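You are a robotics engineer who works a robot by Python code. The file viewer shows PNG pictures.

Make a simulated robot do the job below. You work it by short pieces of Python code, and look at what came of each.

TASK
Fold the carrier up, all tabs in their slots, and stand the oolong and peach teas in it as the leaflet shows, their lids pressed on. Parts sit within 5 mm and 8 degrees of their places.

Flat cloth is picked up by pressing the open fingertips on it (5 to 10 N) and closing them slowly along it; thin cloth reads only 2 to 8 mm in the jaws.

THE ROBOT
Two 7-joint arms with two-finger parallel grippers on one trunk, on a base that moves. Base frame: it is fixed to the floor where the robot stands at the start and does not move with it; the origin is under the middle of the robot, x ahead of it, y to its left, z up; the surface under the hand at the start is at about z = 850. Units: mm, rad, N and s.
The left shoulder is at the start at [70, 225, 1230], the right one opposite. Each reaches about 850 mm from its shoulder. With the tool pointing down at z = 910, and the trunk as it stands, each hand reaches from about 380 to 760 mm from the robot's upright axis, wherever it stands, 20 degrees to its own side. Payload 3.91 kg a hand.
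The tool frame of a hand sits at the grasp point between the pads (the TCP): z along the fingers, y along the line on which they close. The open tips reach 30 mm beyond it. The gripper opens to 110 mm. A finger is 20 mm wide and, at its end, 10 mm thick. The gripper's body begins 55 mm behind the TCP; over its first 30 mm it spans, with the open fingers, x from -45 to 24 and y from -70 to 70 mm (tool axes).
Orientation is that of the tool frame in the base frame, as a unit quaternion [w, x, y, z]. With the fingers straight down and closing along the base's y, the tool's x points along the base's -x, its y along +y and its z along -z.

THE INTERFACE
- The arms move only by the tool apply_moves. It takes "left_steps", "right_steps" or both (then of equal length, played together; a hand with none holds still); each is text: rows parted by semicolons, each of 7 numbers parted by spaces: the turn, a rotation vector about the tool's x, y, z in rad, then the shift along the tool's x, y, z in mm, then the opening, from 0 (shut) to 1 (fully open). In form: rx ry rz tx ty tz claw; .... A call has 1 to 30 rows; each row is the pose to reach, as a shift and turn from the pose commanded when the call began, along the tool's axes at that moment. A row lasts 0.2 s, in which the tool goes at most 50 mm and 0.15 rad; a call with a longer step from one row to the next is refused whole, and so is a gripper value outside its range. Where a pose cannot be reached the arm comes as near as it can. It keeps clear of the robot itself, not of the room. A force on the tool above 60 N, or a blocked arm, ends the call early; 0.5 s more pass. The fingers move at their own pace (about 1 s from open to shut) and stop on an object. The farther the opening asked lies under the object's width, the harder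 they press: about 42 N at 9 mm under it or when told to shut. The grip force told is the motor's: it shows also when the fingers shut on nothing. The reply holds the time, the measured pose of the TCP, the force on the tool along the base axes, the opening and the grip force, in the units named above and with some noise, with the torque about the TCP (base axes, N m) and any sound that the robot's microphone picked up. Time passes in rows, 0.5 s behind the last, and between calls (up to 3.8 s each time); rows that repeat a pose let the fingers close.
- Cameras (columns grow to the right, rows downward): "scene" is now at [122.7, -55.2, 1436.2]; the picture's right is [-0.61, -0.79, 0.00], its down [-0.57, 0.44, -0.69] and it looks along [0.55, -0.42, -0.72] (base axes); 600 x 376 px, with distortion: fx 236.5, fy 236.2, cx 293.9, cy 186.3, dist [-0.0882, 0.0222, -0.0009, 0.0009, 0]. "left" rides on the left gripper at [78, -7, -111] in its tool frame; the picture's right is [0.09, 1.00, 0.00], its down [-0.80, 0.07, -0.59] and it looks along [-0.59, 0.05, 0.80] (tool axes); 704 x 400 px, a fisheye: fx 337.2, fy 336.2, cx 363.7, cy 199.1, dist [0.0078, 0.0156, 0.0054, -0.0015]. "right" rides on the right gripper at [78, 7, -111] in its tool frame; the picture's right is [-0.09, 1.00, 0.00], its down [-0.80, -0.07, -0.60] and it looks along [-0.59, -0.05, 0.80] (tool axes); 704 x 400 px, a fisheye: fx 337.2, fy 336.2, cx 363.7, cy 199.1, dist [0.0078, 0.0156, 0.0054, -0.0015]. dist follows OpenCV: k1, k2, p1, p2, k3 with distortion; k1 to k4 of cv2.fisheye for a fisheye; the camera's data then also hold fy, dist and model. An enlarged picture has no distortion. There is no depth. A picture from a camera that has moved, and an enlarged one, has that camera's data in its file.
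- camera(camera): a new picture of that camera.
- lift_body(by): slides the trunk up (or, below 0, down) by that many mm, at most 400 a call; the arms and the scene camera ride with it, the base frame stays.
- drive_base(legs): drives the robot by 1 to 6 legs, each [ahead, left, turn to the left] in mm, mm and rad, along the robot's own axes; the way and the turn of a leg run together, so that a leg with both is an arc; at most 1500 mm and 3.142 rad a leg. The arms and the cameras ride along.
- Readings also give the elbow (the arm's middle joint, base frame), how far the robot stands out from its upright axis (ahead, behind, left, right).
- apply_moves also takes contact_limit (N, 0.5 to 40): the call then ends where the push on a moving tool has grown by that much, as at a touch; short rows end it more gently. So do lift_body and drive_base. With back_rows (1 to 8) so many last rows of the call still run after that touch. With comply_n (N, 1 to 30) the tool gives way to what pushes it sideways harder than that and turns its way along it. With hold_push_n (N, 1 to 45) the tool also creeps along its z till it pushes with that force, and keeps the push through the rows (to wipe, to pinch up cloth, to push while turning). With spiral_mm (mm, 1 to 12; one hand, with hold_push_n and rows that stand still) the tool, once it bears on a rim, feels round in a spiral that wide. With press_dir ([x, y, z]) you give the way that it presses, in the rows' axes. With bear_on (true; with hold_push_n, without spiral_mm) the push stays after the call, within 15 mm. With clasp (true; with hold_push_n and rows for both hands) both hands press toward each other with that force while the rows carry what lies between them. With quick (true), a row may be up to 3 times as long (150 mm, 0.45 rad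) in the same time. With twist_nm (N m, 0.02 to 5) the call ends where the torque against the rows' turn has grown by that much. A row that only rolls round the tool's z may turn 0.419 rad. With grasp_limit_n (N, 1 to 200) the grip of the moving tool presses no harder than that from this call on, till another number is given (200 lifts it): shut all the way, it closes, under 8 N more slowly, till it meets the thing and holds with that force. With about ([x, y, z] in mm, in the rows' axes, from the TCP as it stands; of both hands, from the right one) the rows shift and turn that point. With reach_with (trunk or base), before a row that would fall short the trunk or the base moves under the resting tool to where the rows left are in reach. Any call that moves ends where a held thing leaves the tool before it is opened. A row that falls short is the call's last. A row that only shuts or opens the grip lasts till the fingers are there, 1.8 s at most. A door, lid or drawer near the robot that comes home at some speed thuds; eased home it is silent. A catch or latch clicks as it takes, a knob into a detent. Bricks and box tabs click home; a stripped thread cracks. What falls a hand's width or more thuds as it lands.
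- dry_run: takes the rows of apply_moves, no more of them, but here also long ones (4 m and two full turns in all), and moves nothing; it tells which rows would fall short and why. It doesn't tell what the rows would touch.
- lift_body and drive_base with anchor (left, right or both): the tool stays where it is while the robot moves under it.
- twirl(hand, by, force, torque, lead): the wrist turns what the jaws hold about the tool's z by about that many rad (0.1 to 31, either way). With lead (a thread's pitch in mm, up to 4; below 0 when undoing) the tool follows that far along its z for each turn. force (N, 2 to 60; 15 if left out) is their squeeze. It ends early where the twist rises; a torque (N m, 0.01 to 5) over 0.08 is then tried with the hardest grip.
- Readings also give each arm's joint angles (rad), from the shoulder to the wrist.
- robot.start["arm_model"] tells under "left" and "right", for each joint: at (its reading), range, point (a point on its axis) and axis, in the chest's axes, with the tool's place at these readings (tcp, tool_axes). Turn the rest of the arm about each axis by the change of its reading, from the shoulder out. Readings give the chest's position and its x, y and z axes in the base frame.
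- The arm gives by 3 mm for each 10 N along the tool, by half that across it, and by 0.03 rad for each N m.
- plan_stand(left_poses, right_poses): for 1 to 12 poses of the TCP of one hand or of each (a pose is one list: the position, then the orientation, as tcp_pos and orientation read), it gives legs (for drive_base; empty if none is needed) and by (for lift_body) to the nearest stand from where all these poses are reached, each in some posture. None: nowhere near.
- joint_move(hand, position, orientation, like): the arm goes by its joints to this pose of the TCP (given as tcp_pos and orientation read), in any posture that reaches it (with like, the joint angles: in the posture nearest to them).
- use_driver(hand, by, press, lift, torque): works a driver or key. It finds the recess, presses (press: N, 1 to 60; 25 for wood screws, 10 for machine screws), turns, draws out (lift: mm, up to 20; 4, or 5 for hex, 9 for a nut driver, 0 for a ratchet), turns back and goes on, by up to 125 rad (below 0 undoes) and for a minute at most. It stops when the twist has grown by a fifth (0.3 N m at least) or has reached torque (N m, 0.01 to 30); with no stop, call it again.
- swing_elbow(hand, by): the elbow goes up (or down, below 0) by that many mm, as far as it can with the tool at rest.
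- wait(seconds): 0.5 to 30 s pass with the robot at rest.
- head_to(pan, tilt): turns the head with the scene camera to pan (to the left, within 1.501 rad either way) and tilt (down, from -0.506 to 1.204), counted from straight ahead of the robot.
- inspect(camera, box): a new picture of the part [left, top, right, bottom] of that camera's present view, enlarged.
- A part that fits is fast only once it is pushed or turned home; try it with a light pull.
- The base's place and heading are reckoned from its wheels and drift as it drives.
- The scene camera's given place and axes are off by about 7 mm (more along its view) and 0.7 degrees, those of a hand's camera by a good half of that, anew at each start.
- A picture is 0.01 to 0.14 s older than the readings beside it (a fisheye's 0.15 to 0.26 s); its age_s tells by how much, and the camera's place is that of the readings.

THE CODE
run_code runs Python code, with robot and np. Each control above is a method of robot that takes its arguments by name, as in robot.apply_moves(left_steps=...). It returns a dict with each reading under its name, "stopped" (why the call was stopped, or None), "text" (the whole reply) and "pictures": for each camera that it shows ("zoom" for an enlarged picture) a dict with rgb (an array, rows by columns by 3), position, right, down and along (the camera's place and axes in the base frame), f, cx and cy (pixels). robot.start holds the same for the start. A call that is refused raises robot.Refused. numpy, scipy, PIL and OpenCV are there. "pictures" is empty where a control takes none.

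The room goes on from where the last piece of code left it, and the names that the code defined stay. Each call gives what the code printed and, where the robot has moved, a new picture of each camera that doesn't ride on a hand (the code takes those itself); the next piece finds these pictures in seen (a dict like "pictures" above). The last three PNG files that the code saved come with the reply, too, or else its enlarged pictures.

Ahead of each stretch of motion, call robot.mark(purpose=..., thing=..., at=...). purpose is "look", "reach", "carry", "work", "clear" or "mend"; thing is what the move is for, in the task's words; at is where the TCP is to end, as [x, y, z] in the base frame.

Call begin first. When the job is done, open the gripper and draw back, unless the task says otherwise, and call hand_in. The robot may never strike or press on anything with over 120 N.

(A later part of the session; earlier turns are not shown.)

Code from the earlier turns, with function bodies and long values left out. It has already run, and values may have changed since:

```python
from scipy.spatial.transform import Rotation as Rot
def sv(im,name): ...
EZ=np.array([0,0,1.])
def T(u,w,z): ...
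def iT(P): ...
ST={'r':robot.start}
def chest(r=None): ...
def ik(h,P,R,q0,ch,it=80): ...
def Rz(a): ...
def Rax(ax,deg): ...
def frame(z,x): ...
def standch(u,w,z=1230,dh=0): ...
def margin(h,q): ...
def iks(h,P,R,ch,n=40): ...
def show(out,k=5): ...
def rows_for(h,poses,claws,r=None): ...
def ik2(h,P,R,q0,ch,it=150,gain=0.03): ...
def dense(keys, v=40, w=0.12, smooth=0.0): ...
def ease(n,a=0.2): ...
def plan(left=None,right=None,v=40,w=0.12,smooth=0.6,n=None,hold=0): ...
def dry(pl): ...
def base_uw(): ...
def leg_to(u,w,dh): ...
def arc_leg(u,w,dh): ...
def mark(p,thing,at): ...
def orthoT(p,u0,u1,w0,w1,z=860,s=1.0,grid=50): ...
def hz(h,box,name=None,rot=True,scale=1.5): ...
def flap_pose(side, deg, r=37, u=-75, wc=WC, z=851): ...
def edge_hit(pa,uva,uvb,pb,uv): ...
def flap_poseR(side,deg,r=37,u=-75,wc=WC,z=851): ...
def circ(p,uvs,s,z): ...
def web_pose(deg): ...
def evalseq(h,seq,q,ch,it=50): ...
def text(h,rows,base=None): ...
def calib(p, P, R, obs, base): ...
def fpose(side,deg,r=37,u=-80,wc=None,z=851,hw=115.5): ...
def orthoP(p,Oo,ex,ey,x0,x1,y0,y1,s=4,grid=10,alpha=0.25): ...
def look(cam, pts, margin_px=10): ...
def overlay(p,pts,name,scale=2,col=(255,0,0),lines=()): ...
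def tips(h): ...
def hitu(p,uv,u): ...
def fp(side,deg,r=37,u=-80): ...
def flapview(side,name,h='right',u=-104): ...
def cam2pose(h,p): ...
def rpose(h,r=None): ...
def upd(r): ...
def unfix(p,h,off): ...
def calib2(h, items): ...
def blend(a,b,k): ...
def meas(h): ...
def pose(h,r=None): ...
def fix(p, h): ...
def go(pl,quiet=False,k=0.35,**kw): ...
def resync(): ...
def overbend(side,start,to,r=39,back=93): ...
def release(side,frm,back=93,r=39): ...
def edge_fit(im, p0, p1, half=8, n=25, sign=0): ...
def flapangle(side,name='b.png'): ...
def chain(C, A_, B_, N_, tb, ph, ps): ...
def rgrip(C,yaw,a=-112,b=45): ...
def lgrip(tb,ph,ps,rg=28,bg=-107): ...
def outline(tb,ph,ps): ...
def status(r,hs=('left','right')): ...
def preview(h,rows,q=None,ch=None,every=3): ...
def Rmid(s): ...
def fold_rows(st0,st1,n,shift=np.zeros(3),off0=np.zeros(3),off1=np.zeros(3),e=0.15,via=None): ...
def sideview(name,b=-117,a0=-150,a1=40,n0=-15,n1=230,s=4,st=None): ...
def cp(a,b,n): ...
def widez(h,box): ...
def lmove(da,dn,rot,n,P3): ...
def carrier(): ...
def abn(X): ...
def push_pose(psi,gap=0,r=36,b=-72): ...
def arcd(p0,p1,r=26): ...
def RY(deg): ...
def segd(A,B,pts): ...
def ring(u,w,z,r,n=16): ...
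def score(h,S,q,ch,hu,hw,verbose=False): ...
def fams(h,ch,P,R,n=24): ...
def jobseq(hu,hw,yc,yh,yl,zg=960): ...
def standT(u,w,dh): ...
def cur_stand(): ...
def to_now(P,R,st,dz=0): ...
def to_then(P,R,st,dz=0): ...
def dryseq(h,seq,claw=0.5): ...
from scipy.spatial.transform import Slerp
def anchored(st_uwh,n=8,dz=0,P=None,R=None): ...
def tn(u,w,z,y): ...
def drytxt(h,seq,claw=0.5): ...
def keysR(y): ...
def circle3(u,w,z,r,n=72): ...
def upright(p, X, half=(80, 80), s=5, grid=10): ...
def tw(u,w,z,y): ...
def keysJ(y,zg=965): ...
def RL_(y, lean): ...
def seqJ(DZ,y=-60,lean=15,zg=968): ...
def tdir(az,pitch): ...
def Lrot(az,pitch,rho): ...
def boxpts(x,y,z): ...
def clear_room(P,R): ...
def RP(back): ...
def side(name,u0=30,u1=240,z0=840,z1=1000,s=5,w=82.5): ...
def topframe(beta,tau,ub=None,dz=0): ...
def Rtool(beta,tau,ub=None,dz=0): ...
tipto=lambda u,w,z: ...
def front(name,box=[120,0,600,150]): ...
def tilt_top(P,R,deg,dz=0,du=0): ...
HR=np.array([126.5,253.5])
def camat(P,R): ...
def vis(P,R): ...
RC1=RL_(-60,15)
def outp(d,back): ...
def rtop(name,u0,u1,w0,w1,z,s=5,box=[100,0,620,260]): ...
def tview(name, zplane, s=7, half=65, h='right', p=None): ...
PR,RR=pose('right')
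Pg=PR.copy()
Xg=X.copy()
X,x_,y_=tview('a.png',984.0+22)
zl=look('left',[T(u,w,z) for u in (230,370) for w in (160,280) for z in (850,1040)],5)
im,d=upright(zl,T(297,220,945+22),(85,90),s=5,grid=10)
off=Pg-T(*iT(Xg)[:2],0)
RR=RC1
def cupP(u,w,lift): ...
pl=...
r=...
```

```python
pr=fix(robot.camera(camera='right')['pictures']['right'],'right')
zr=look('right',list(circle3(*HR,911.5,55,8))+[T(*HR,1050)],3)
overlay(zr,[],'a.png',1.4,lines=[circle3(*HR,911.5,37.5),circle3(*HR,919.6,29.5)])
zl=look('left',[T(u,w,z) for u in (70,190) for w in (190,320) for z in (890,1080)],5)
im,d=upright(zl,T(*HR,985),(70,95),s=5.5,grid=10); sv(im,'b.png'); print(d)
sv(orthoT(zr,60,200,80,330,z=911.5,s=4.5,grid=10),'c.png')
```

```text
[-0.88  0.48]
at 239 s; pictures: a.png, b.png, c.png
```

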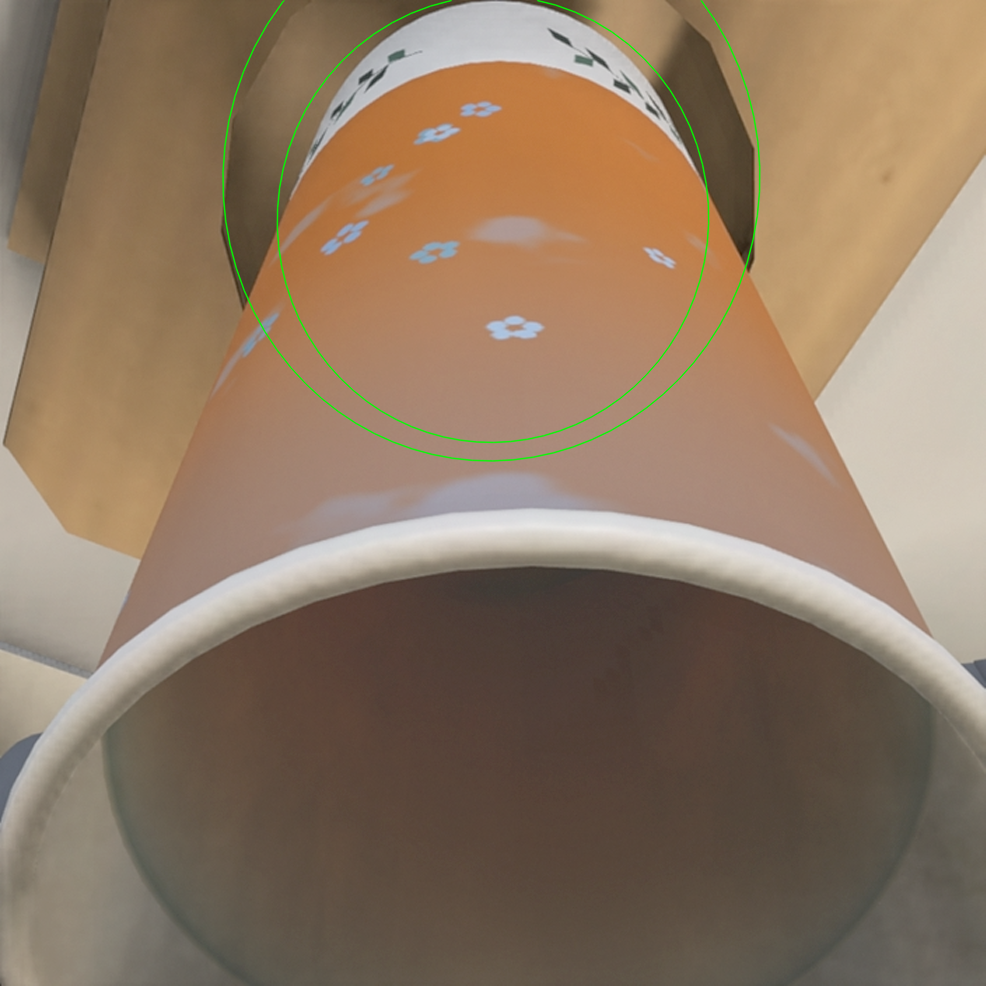

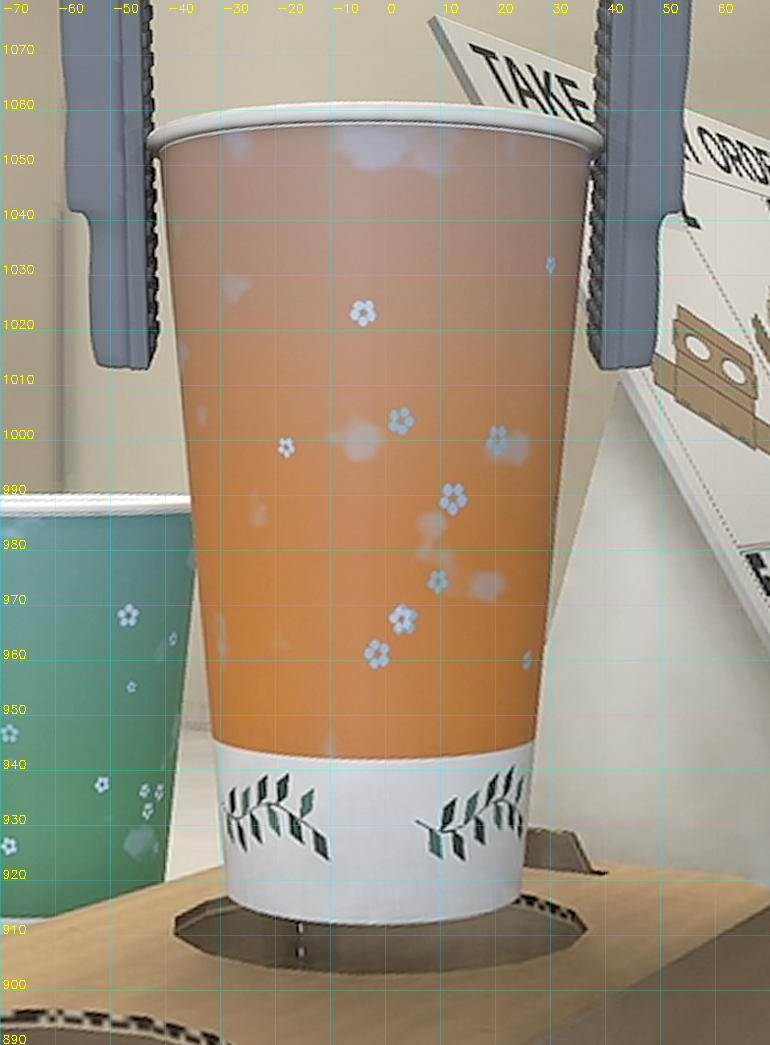

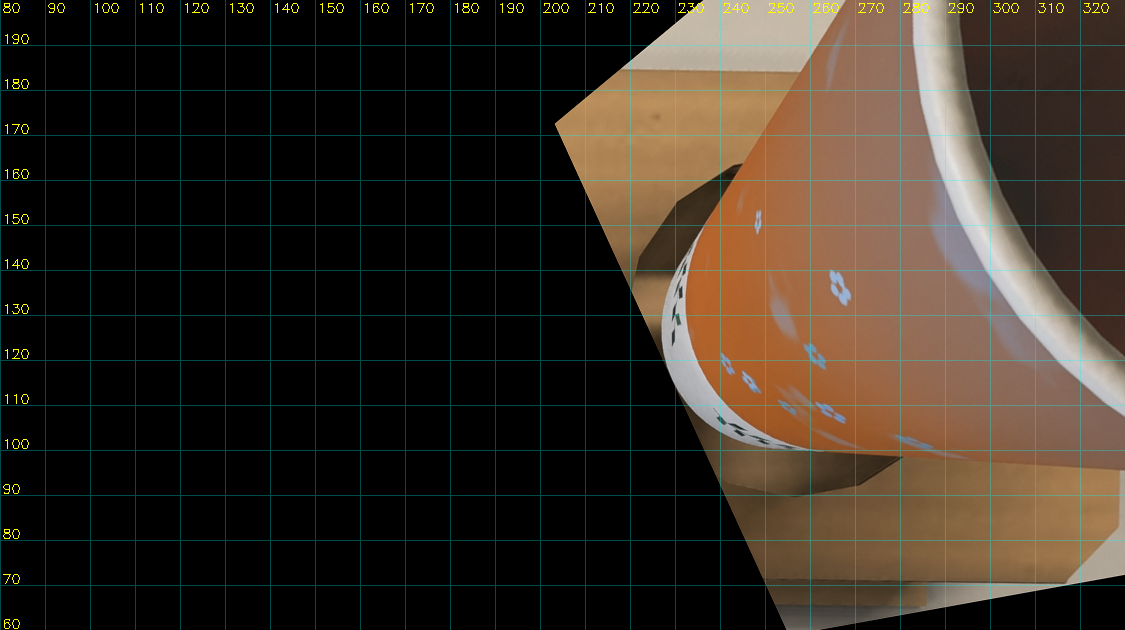

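```python
HRc=HR+np.array([0.4,2.8])
pl=plan(right=[(cupP(*HRc,62),RC1,None),(cupP(*HRc,14),RC1,None)],v=14,smooth=0.3); r=dry(pl)
mark('carry','peach tea (orange cup)',cupP(*HRc,2.5))
r=go(pl,k=0.2)
r=go(plan(right=[(cupP(*HRc,0.5),RC1,None)],n=4,hold=2),k=0.2,contact_limit=3)
zl=look('left',[T(u,w,z) for u in (60,190) for w in (70,330) for z in (850,1020)],5)
im,d=upright(zl,T(*HR,935),(150,95),s=4,grid=10); sv(im,'b.png')
```

```text
dry(5 rows): every row is in reach
t 240.0 stopped: None
  right uwz [129.  257.4 990.2] F [ 0.  -0.7 -4.2] M [-0.01 -0.02  0.  ] w 81.4 g 7.3 q [-0.74  0.35  0.02  2.3   0.44 -1.62  1.46] elb [-156.  458. 1196.]
  est {'right': array([128.1, 258. , 990.3])}
t 241.4 stopped: stopped in row 5 (right hand): the force on the tool changed by as much as was asked; the commanded pose now lies on the row's line, as far along as the tool got
  right uwz [126.3 259.6 978.8] F [-0.3 -0.9 -4.5] M [-0.04  0.03  0.01] w 81.4 g 7.2 q [-0.74  0.34  0.01  2.27  0.44 -1.6   1.46] elb [-156.  456. 1198.]
  * stopped in row 5 (right hand) : the force on the tool changed by as much as was asked; the commanded pose now lies on the row's line, as far along as the tool got
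  est {'right': array([126.4, 258.9, 979.1])}
at 241 s; pictures: scene, b.png
```

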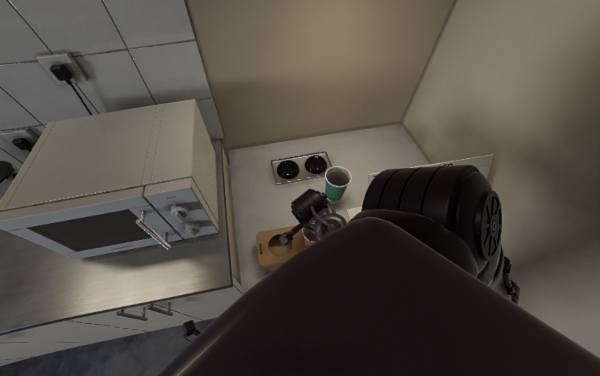

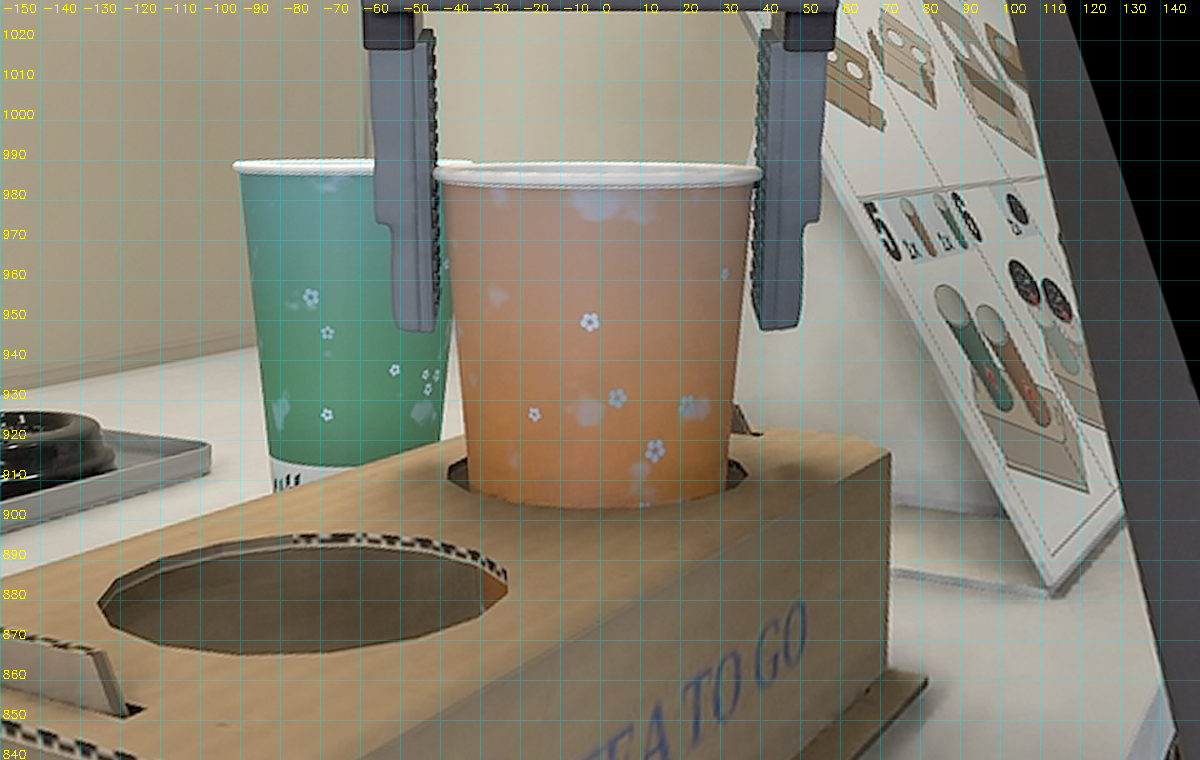

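```python
CG=T(297.5,379,983.7)
ch=chest()
LEAF2=np.array([T(40+150*f,w,850+270*f) for f in np.linspace(0,1,40) for w in np.linspace(400,600,21)])
def leafclear(rows,q=None,verbose=False):
    q=np.array(ST['r']['right_joint angles']) if q is None else q; c=[]
    for P,R,*_ in rows:
        q,e,a,pts=ik2('right',P,R,q,ch,14); d=min(segd(pts[3],pts[4],LEAF2),segd(pts[4],pts[5],LEAF2)); c.append(d)
        if verbose: print(iT(P).round(),q.round(2),'e%.0f'%e,'elb',iT(pts[3]).round(),'j5',iT(pts[4]).round(),'leaf %.0f'%d)
    return np.round(c),q
PR,RR=pose('right')
for y,lean in ((-60,15),(-65,22),(-70,28),(-60,28)):
    R2=RL_(y,lean); Pg2=CG+8*R2[:,2]
    pl=plan(right=[(PR+56*EZ,RR,1.0),(T(220,290,1038),Slerp([0,1],Rot.from_matrix([RR,R2]))(0.7).as_matrix(),1.0),(Pg2+54*EZ,R2,1.0),(Pg2,R2,1.0),(Pg2+80*EZ,R2,1.0),(T(270,220,1056),R2,1),(T(130,148,1056),R2,1),(T(130,148,979),R2,1)],v=32,smooth=0.3)
    c,q=leafclear(pl['right']); print(y,lean,c.min(),q.round(2),end=' '); dry(pl)
```

```text
-60 15 84.0 [-0.36  0.44 -0.32  2.13  0.26 -1.78  1.88] dry(33 rows): every row is in reach
-65 22 86.0 [-0.27  0.5  -0.42  2.08  0.14 -1.88  2.16] dry(34 rows): right hand would fall short: row 13, 14 (row 13: joint 6 at its end (1 is at the shoulder); short by 7.0 mm and 0.0 rad; another posture of the arm reaches the last pose; with reach_with the robot looks for a place from which the rows are in reach)
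-70 28 85.0 [-0.19  0.51 -0.47  2.02  0.05 -1.98  2.35] dry(34 rows): right hand would fall short: row 12, 13, 14, 15, 16 (row 12: joint 6 at its end (1 is at the shoulder); short by 11.0 mm and 0.0 rad; another posture of the arm reaches the last pose; with reach_with the robot looks for a place from which the rows are in reach)
-60 28 88.0 [-0.19  0.59 -0.55  2.06  0.09 -1.92  2.23] dry(34 rows): right hand would fall short: row 13, 14, 15 (row 13: joint 6 at its end (1 is at the shoulder); short by 7.0 mm and 0.0 rad; another posture of the arm reaches the last pose; with reach_with the robot looks for a place from which the rows are in reach)
at 241 s; pictures: scene
```

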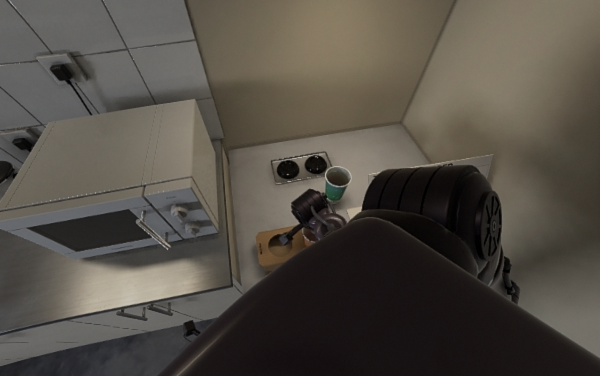

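```python
PR,RR=pose('right'); Pd=cupP(*HRc,1.6)
mark('clear','peach tea (orange cup)',Pd+56*EZ)
r=go({'right':[(Pd,RC1,0.0),(Pd,RC1,1.0)]},k=0.2)
Pg2=CG+8*RC1[:,2]; Pab=Pg2+54*EZ
mark('reach','oolong tea (green cup)',Pab)
pl=plan(right=[(Pd+58*EZ,RC1,1.0),(T(215,300,1038),RC1,1.0),(Pab,RC1,1.0)],v=32,smooth=0.35,hold=1)
print([tuple(iT(P).round()) for P,R,c in pl['right']])
r=dry(pl)
if 'every row' in r['text']: r=go(pl,k=0.3)
```

```text
t 242.5 stopped: None
  right uwz [128.1 257.8 978.5] F [ 0.7 -0.3 -0.1] M [ 0.03  0.02 -0.03] w 110.3 g 0.0 q [-0.73  0.35  0.    2.26  0.44 -1.6   1.47] elb [-155.  458. 1193.]
  est {'right': array([128. , 257.9, 978. ])}
[(np.float64(128.0), np.float64(258.0), np.float64(988.0)), (np.float64(128.0), np.float64(258.0), np.float64(1011.0)), (np.float64(134.0), np.float64(261.0), np.float64(1033.0)), (np.float64(158.0), np.float64(273.0), np.float64(1037.0)), (np.float64(185.0), np.float64(285.0), np.float64(1037.0)), (np.float64(211.0), np.float64(299.0), np.float64(1038.0)), (np.float64(233.0), np.float64(317.0), np.float64(1036.0)), (np.float64(254.0), np.float64(338.0), np.float64(1034.0)), (np.float64(275.0), np.float64(358.0), np.float64(1032.0)), (np.float64(292.0), np.float64(374.0), np.float64(1031.0)), (np.float64(299.0), np.float64(381.0), np.float64(1030.0)), (np.float64(299.0), np.float64(381.0), np.float64(1030.0))]
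dry(12 rows): every row is in reach
t 245.2 stopped: None
  right uwz [ 300.   379.7 1030.4] F [ 0.6 -0.1  0.1] M [-0.02 -0.01  0.03] w 110.3 g 0.1 q [-0.23  0.22  0.6   1.92  0.39 -1.75  0.77] elb [ -74.  362. 1135.]
  est {'right': array([ 298.9,  380.5, 1030.2])}
at 245 s; pictures: scene
```

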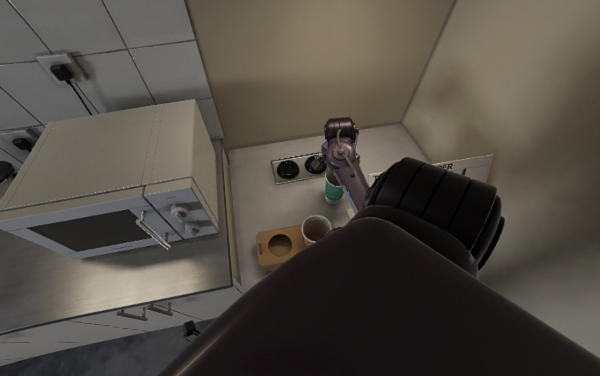

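```python
X,x_,y_=tview('a.png',984.0); print(iT(X))
print(leafclear([(Pab,RC1),(Pg2+27*EZ,RC1),(Pg2,RC1)],verbose=True)[0])
zl=look('left',[T(u,w,z) for u in (60,350) for w in (140,430) for z in (860,1250)],5)
im,d=upright(zl,T(190,340,1060),(220,200),s=2.5,grid=0); sv(im,'b.png')
```

```text
[305.13 391.27 984.  ]
[ 299.  381. 1030.] [-0.22  0.22  0.59  1.91  0.38 -1.74  0.77] e0 elb [ -72.  362. 1132.] j5 [ 206.  322. 1187.] leaf 96
[ 299.  381. 1003.] [-0.22  0.19  0.59  1.85  0.39 -1.67  0.76] e0 elb [ -77.  354. 1130.] j5 [ 204.  321. 1165.] leaf 88
[299. 381. 976.] [-0.21  0.16  0.59  1.79  0.39 -1.59  0.76] e0 elb [ -81.  346. 1127.] j5 [ 203.  319. 1144.] leaf 83
[96. 88. 83.]
at 245 s; pictures: a.png, b.png
```

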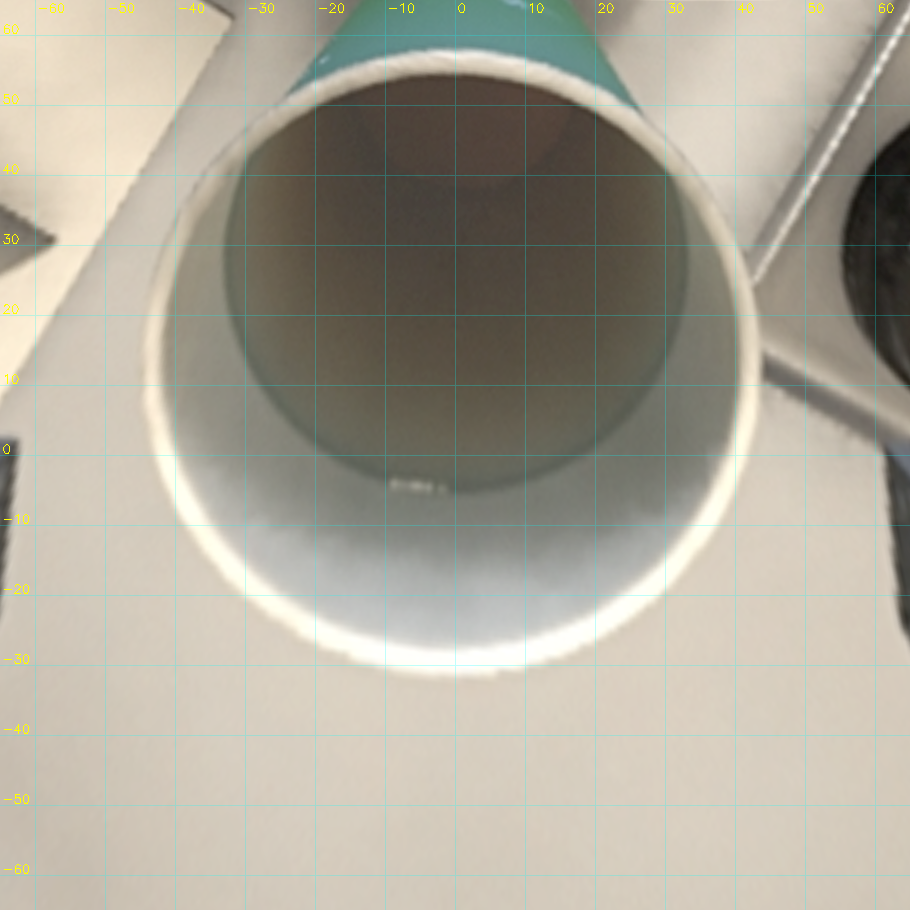

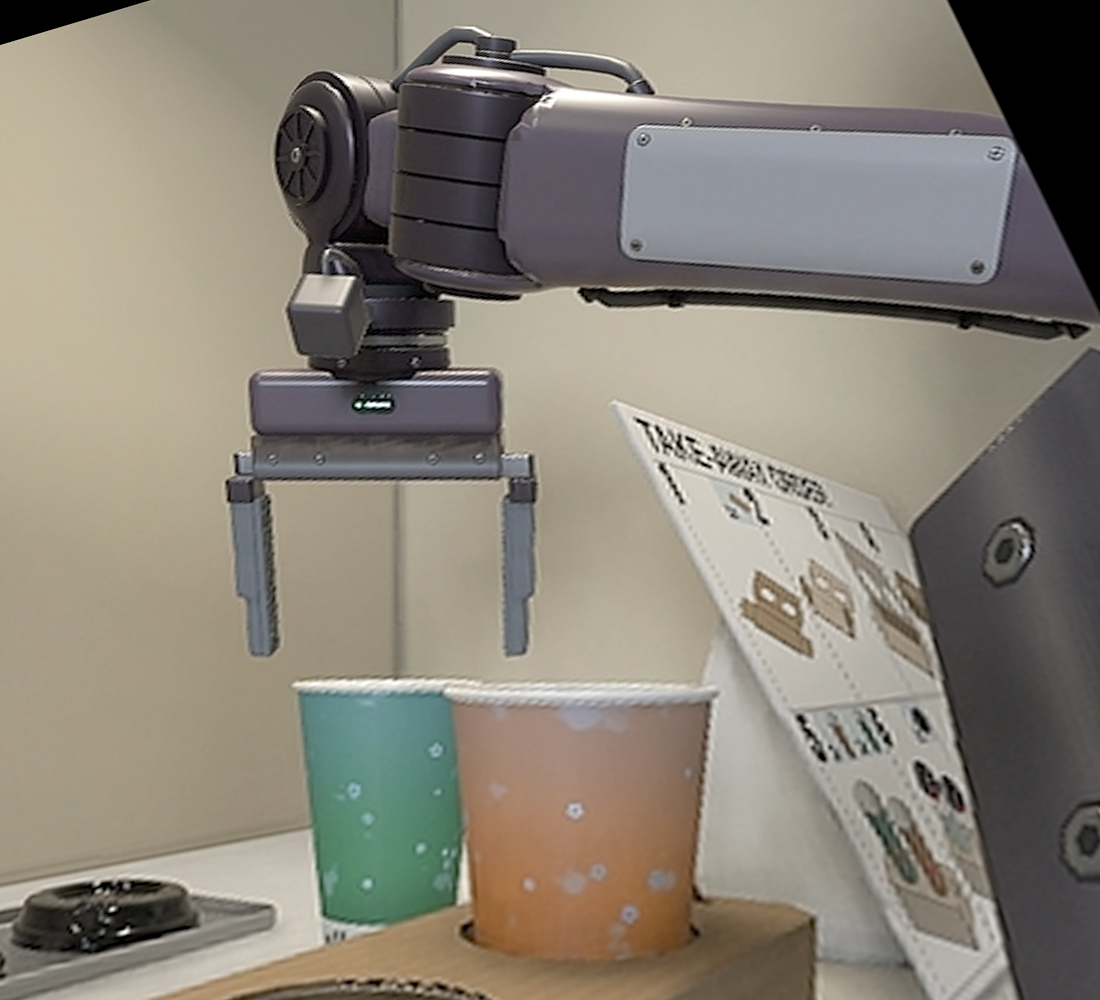

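```python
CG=T(298,379.8,983.7); Pg=CG+8*RC1[:,2]
mark('reach','oolong tea (green cup)',Pg)
pl=plan(right=[(Pg,RC1,1.0)],v=16)
pl['right']+=[(Pg,RC1,0.0)]
r=go(pl,k=0.2,grasp_limit_n=9)
Xg,x_,y_=tview('a.png',984.0); print(iT(Xg)); Pg=pose('right')[0]
```

```text
t 249.4 stopped: None
  right uwz [299.9 380.1 977. ] F [-0.8  0.3  1.3] M [-0.05 -0.03 -0.03] w 84.1 g 5.5 q [-0.22  0.16  0.59  1.8   0.39 -1.6   0.76] elb [ -81.  347. 1127.]
  est {'right': array([299.2, 381.3, 976.2])}
[298.21 379.51 984.  ]
at 249 s; pictures: scene, a.png
```

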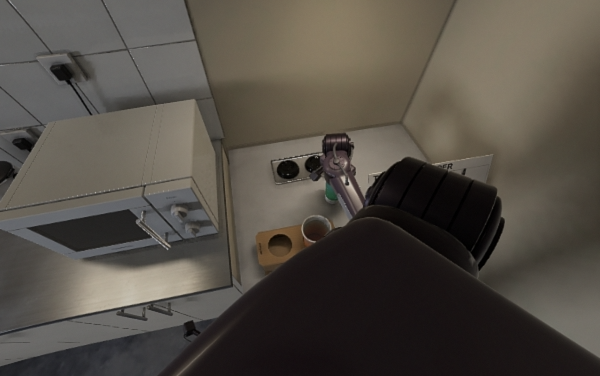

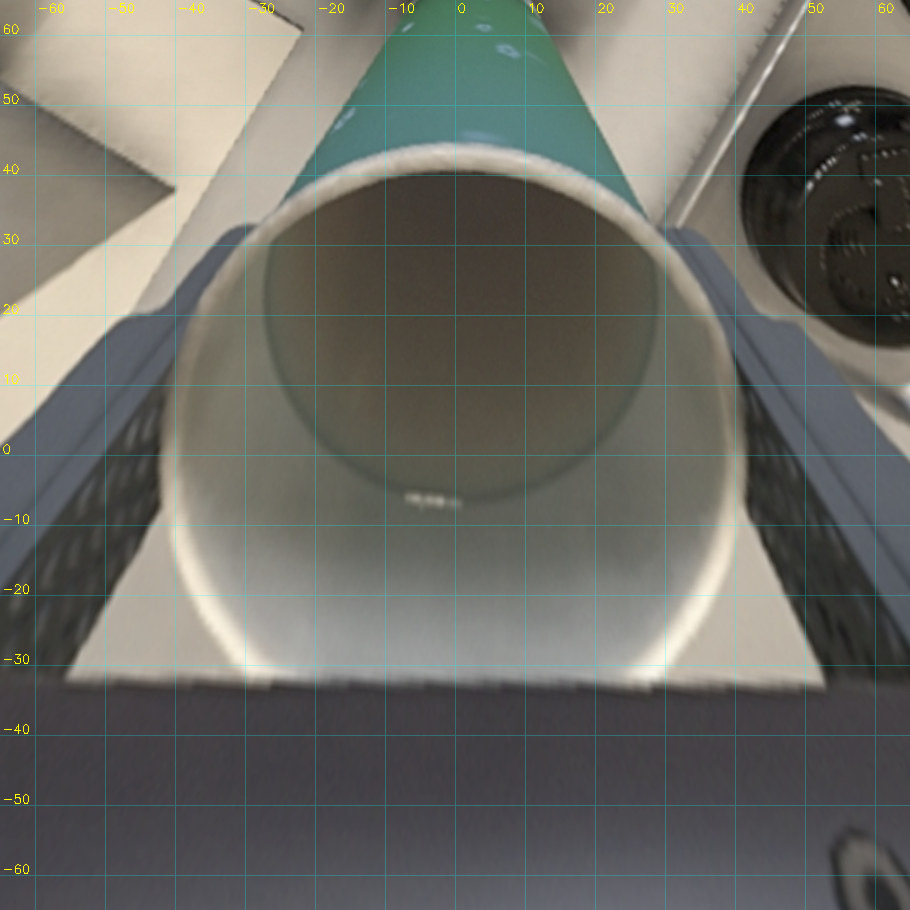

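```python
off=Pg-T(*iT(Xg)[:2],0); HLc=np.array([128.6,145.8])
mark('carry','oolong tea (green cup)',cupP(*HLc,2.5))
r=go(plan(right=[(Pg+20*EZ,RC1,None)],n=4,hold=1),k=0.2)
X,x_,y_=tview('a.png',984.0+20)
pl=plan(right=[(cupP(296,345,60),RC1,None),(cupP(285,260,78),RC1,None),(cupP(230,165,80),RC1,None),(cupP(155,145,79),RC1,None),(cupP(*HLc,70),RC1,None)],v=27,smooth=0.7,hold=2)
print([(tuple(map(float,iT(P-off).round())),round(float(np.linalg.norm(iT(P-off)[:2]-HRc)))) for P,R,c in pl['right']]); r2=dry(pl); print(leafclear(pl['right'])[0])
```

```text
t 250.4 stopped: None
  right uwz [300.  380.5 995.5] F [ 0.5 -0.5 -4.8] M [ 0.04 -0.02  0.01] w 82.7 g 6.0 q [-0.22  0.18  0.59  1.85  0.39 -1.65  0.76] elb [ -84.  355. 1128.]
  est {'right': array([299.4, 381.1, 996.2])}
[((298.0, 375.0, 25.0), 208), ((297.0, 365.0, 36.0), 202), ((296.0, 349.0, 52.0), 193), ((293.0, 326.0, 63.0), 181), ((290.0, 301.0, 69.0), 169), ((286.0, 275.0, 74.0), 160), ((278.0, 251.0, 78.0), 151), ((266.0, 228.0, 79.0), 142), ((253.0, 205.0, 79.0), 136), ((239.0, 183.0, 80.0), 134), ((221.0, 166.0, 80.0), 130), ((197.0, 156.0, 80.0), 122), ((172.0, 150.0, 79.0), 115), ((149.0, 147.0, 76.0), 112), ((135.0, 146.0, 72.0), 111), ((129.0, 146.0, 70.0), 111), ((129.0, 146.0, 70.0), 111), ((129.0, 146.0, 70.0), 111)]
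dry(18 rows): every row is in reach
[ 90.  99. 111. 125. 137. 148. 158. 168. 176. 182. 188. 196. 203. 210. 215. 218. 219. 219.]
at 250 s; pictures: scene, a.png
```

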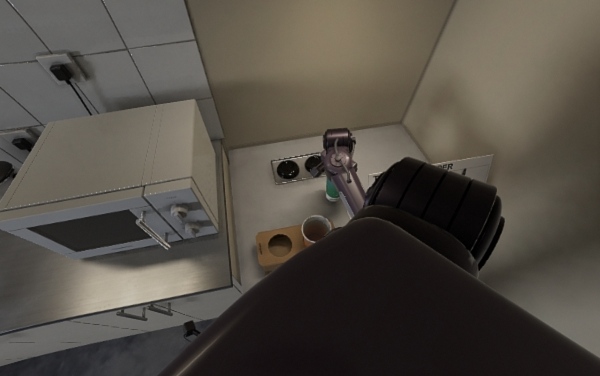

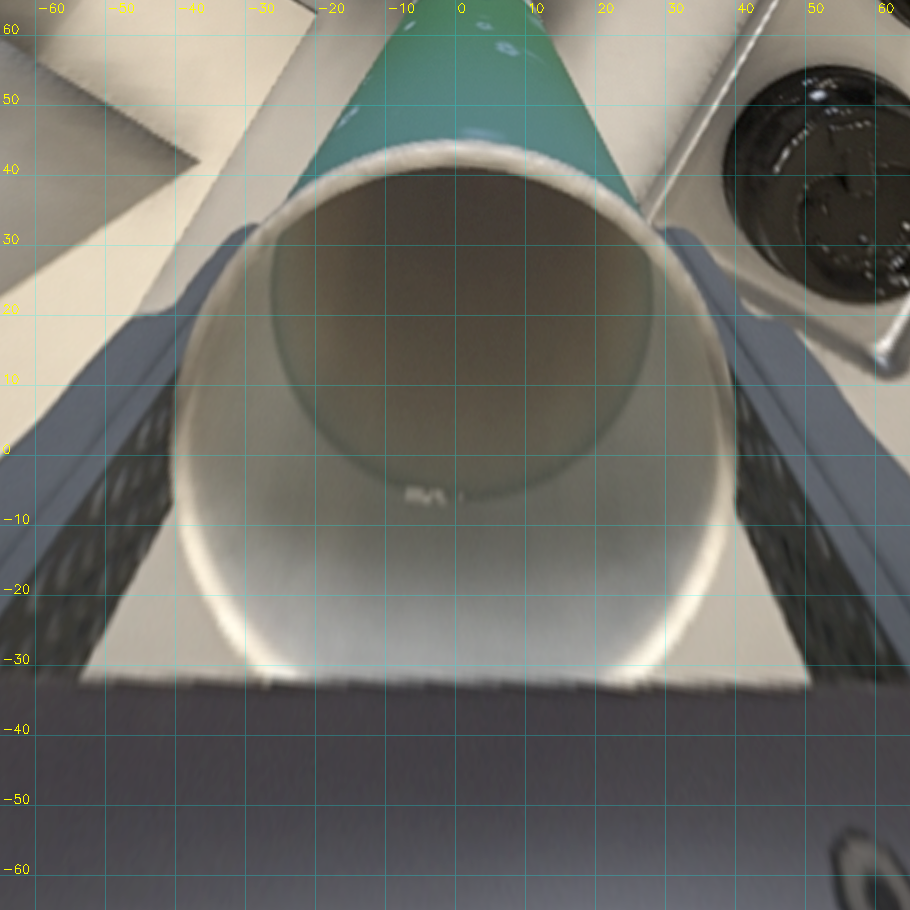

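```python
r=go(pl,k=0.2)
```

```text
t 254.1 stopped: None
  right uwz [ 128.4  147.  1046.4] F [-0.6  0.2 -4.3] M [-0.05 -0.03  0.01] w 82.2 g 6.2 q [-0.29  0.56 -0.38  2.3   0.42 -1.99  1.82] elb [ -29.  429. 1166.]
  * left_mean force : [-0.14 -0.17 -0.14]
  * right_mean force : [-0.19 -0.52 -3.76]
  est {'right': array([ 129.4,  147.5, 1046.2])}
at 254 s; pictures: scene
```

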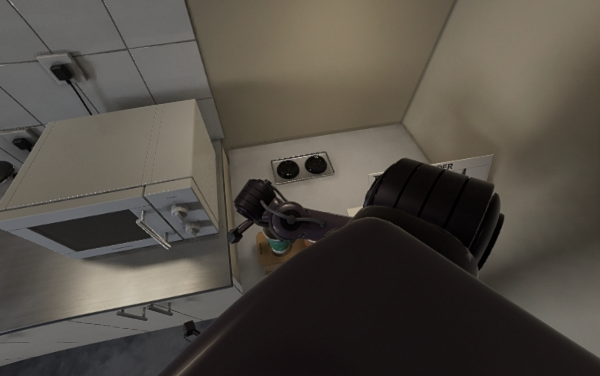

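```python
zr=widez('right',[250,0,480,110])
overlay(zr,[],'a.png',1.4,lines=[circle3(*HLc,911.5,37.5),circle3(*HLc,919.6,27.5)])
zl=look('left',[T(u,w,z) for u in (70,190) for w in (80,210) for z in (890,1080)],5)
im,d=upright(zl,T(*HLc,985),(70,95),s=5.5,grid=10); sv(im,'b.png'); print(d)
sv(orthoT(zr,60,200,60,260,z=911.5,s=5.5,grid=10),'c.png'); print(iT(zr['position']))
```

```text
[-0.77  0.63]
[  85.49   63.68 1125.94]
at 254 s; pictures: a.png, b.png, c.png
```

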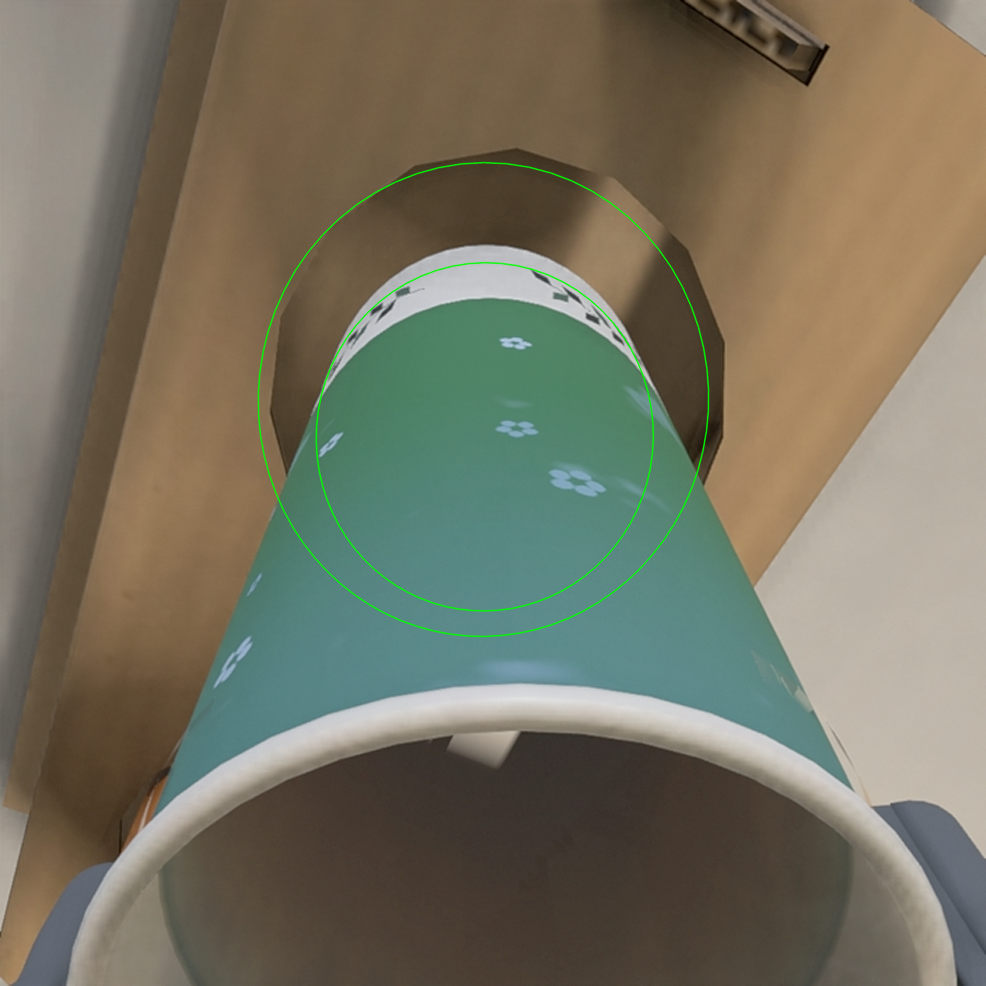

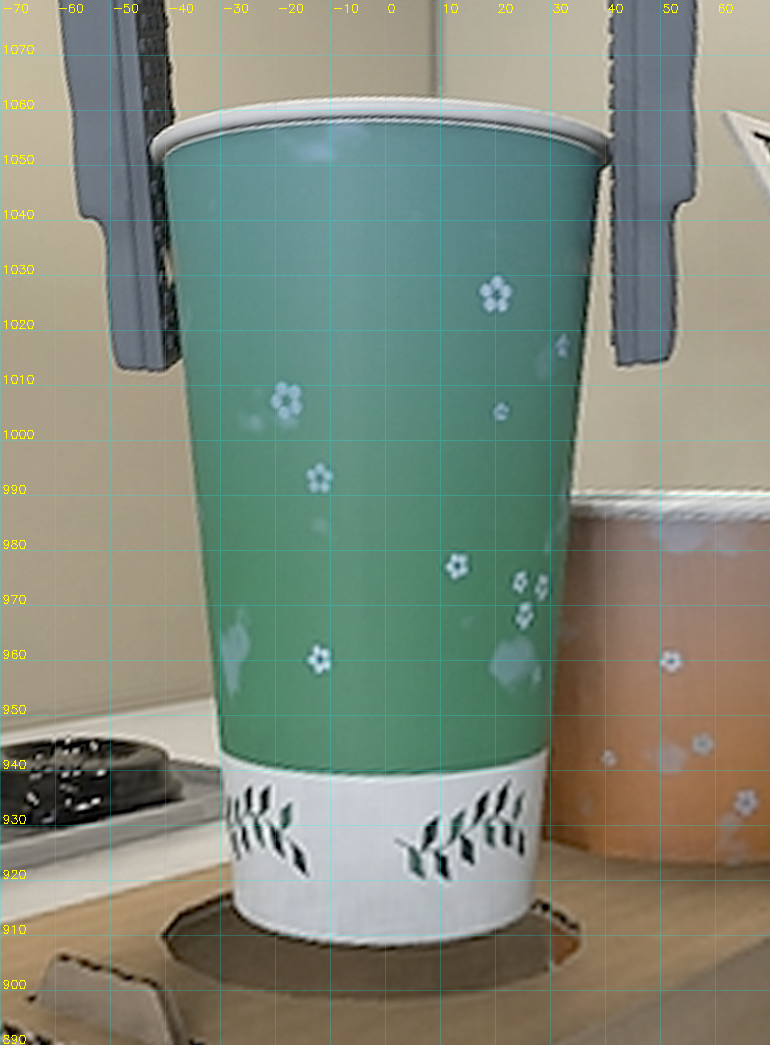

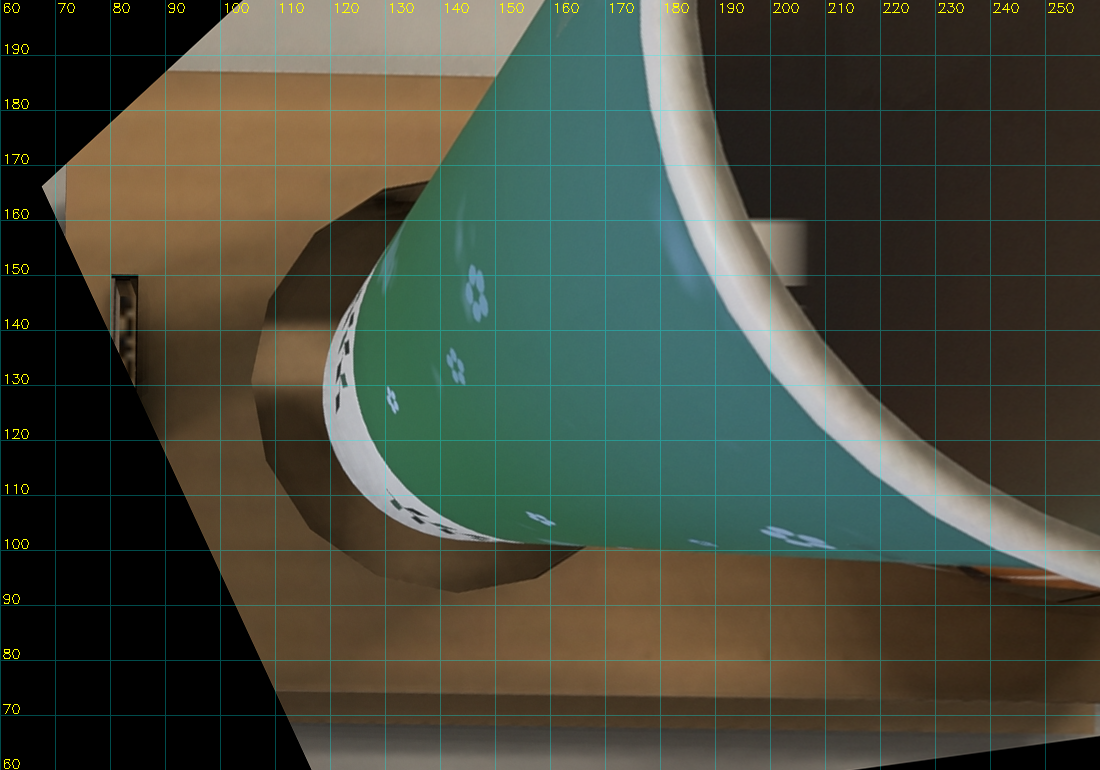

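```python
HLc=HLc+np.array([1.8,-1.4])
pl=plan(right=[(cupP(*HLc,62),RC1,None),(cupP(*HLc,12),RC1,None)],v=14,smooth=0.3)
r=go(pl,k=0.2)
r=go(plan(right=[(cupP(*HLc,1.3),RC1,None)],n=4,hold=2),k=0.2)
zl=look('left',[T(u,w,z) for u in (60,190) for w in (70,330) for z in (850,1020)],5)
im,d=upright(zl,T(130,190,935),(150,95),s=4,grid=10); sv(im,'b.png')
```

```text
t 255.7 stopped: None
  right uwz [133.2 146.9 986.9] F [-0.5  0.  -3.9] M [-0.04  0.02  0.02] w 82.4 g 5.7 q [-0.32  0.52 -0.41  2.15  0.44 -1.82  1.8 ] elb [ -44.  426. 1162.]
  est {'right': array([131.7, 146.3, 988. ])}
t 257.0 stopped: None
  right uwz [132.  145.4 980.5] F [0.7 0.8 4.2] M [0.04 0.02 0.05] w 82.4 g 6.7 q [-0.33  0.51 -0.4   2.13  0.44 -1.79  1.79] elb [ -52.  426. 1162.]
  * left_mean force : [-0.22  0.51  0.48]
  * right_mean force : [0.45 0.31 4.73]
  est {'right': array([131.5, 146. , 978.1])}
at 257 s; pictures: scene, b.png
```

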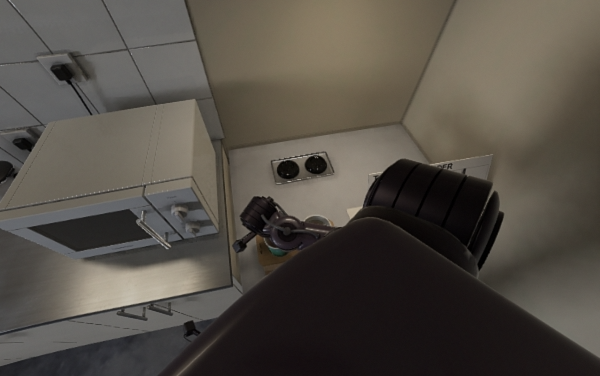

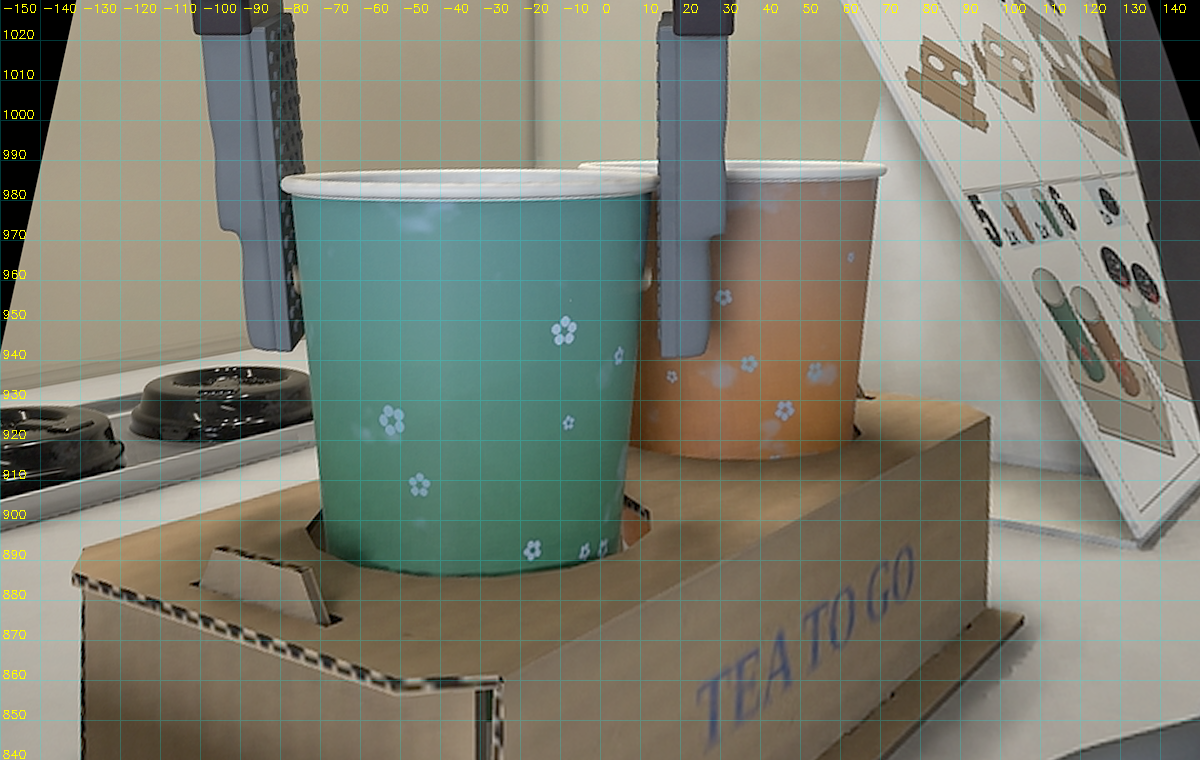

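```python
zs=look('scene',[T(u,w,z) for u in (400,550) for w in (160,430) for z in (850,880)],2)
def bright(im,g=0.5): return np.clip(255*(np.asarray(im)/255.)**g,0,255).astype(np.uint8)
sv(bright(orthoT(zs,395,555,155,435,z=872,s=4.5,grid=20),0.5),'a.png')
zl=look('left',[T(u,w,z) for u in (420,530) for w in (180,290) for z in (845,890)],3)
im,d=upright(zl,T(472,238,868),(75,30),s=8,grid=5); sv(im,'b.png'); print(d)
z1=look('scene',[T(u,w,z) for u in (420,530) for w in (180,290) for z in (850,880)],0); z2=look('scene',[T(u,w,z) for u in (420,530) for w in (300,410) for z in (850,880)],0)
sv(np.hstack([bright(orthoT(z1,415,530,178,293,z=872,s=5.5,grid=0),0.4),bright(orthoT(z2,415,530,298,413,z=872,s=5.5,grid=0),0.4)]),'c.png')
```

```text
[-0.52  0.86]
at 257 s; pictures: a.png, b.png, c.png
```

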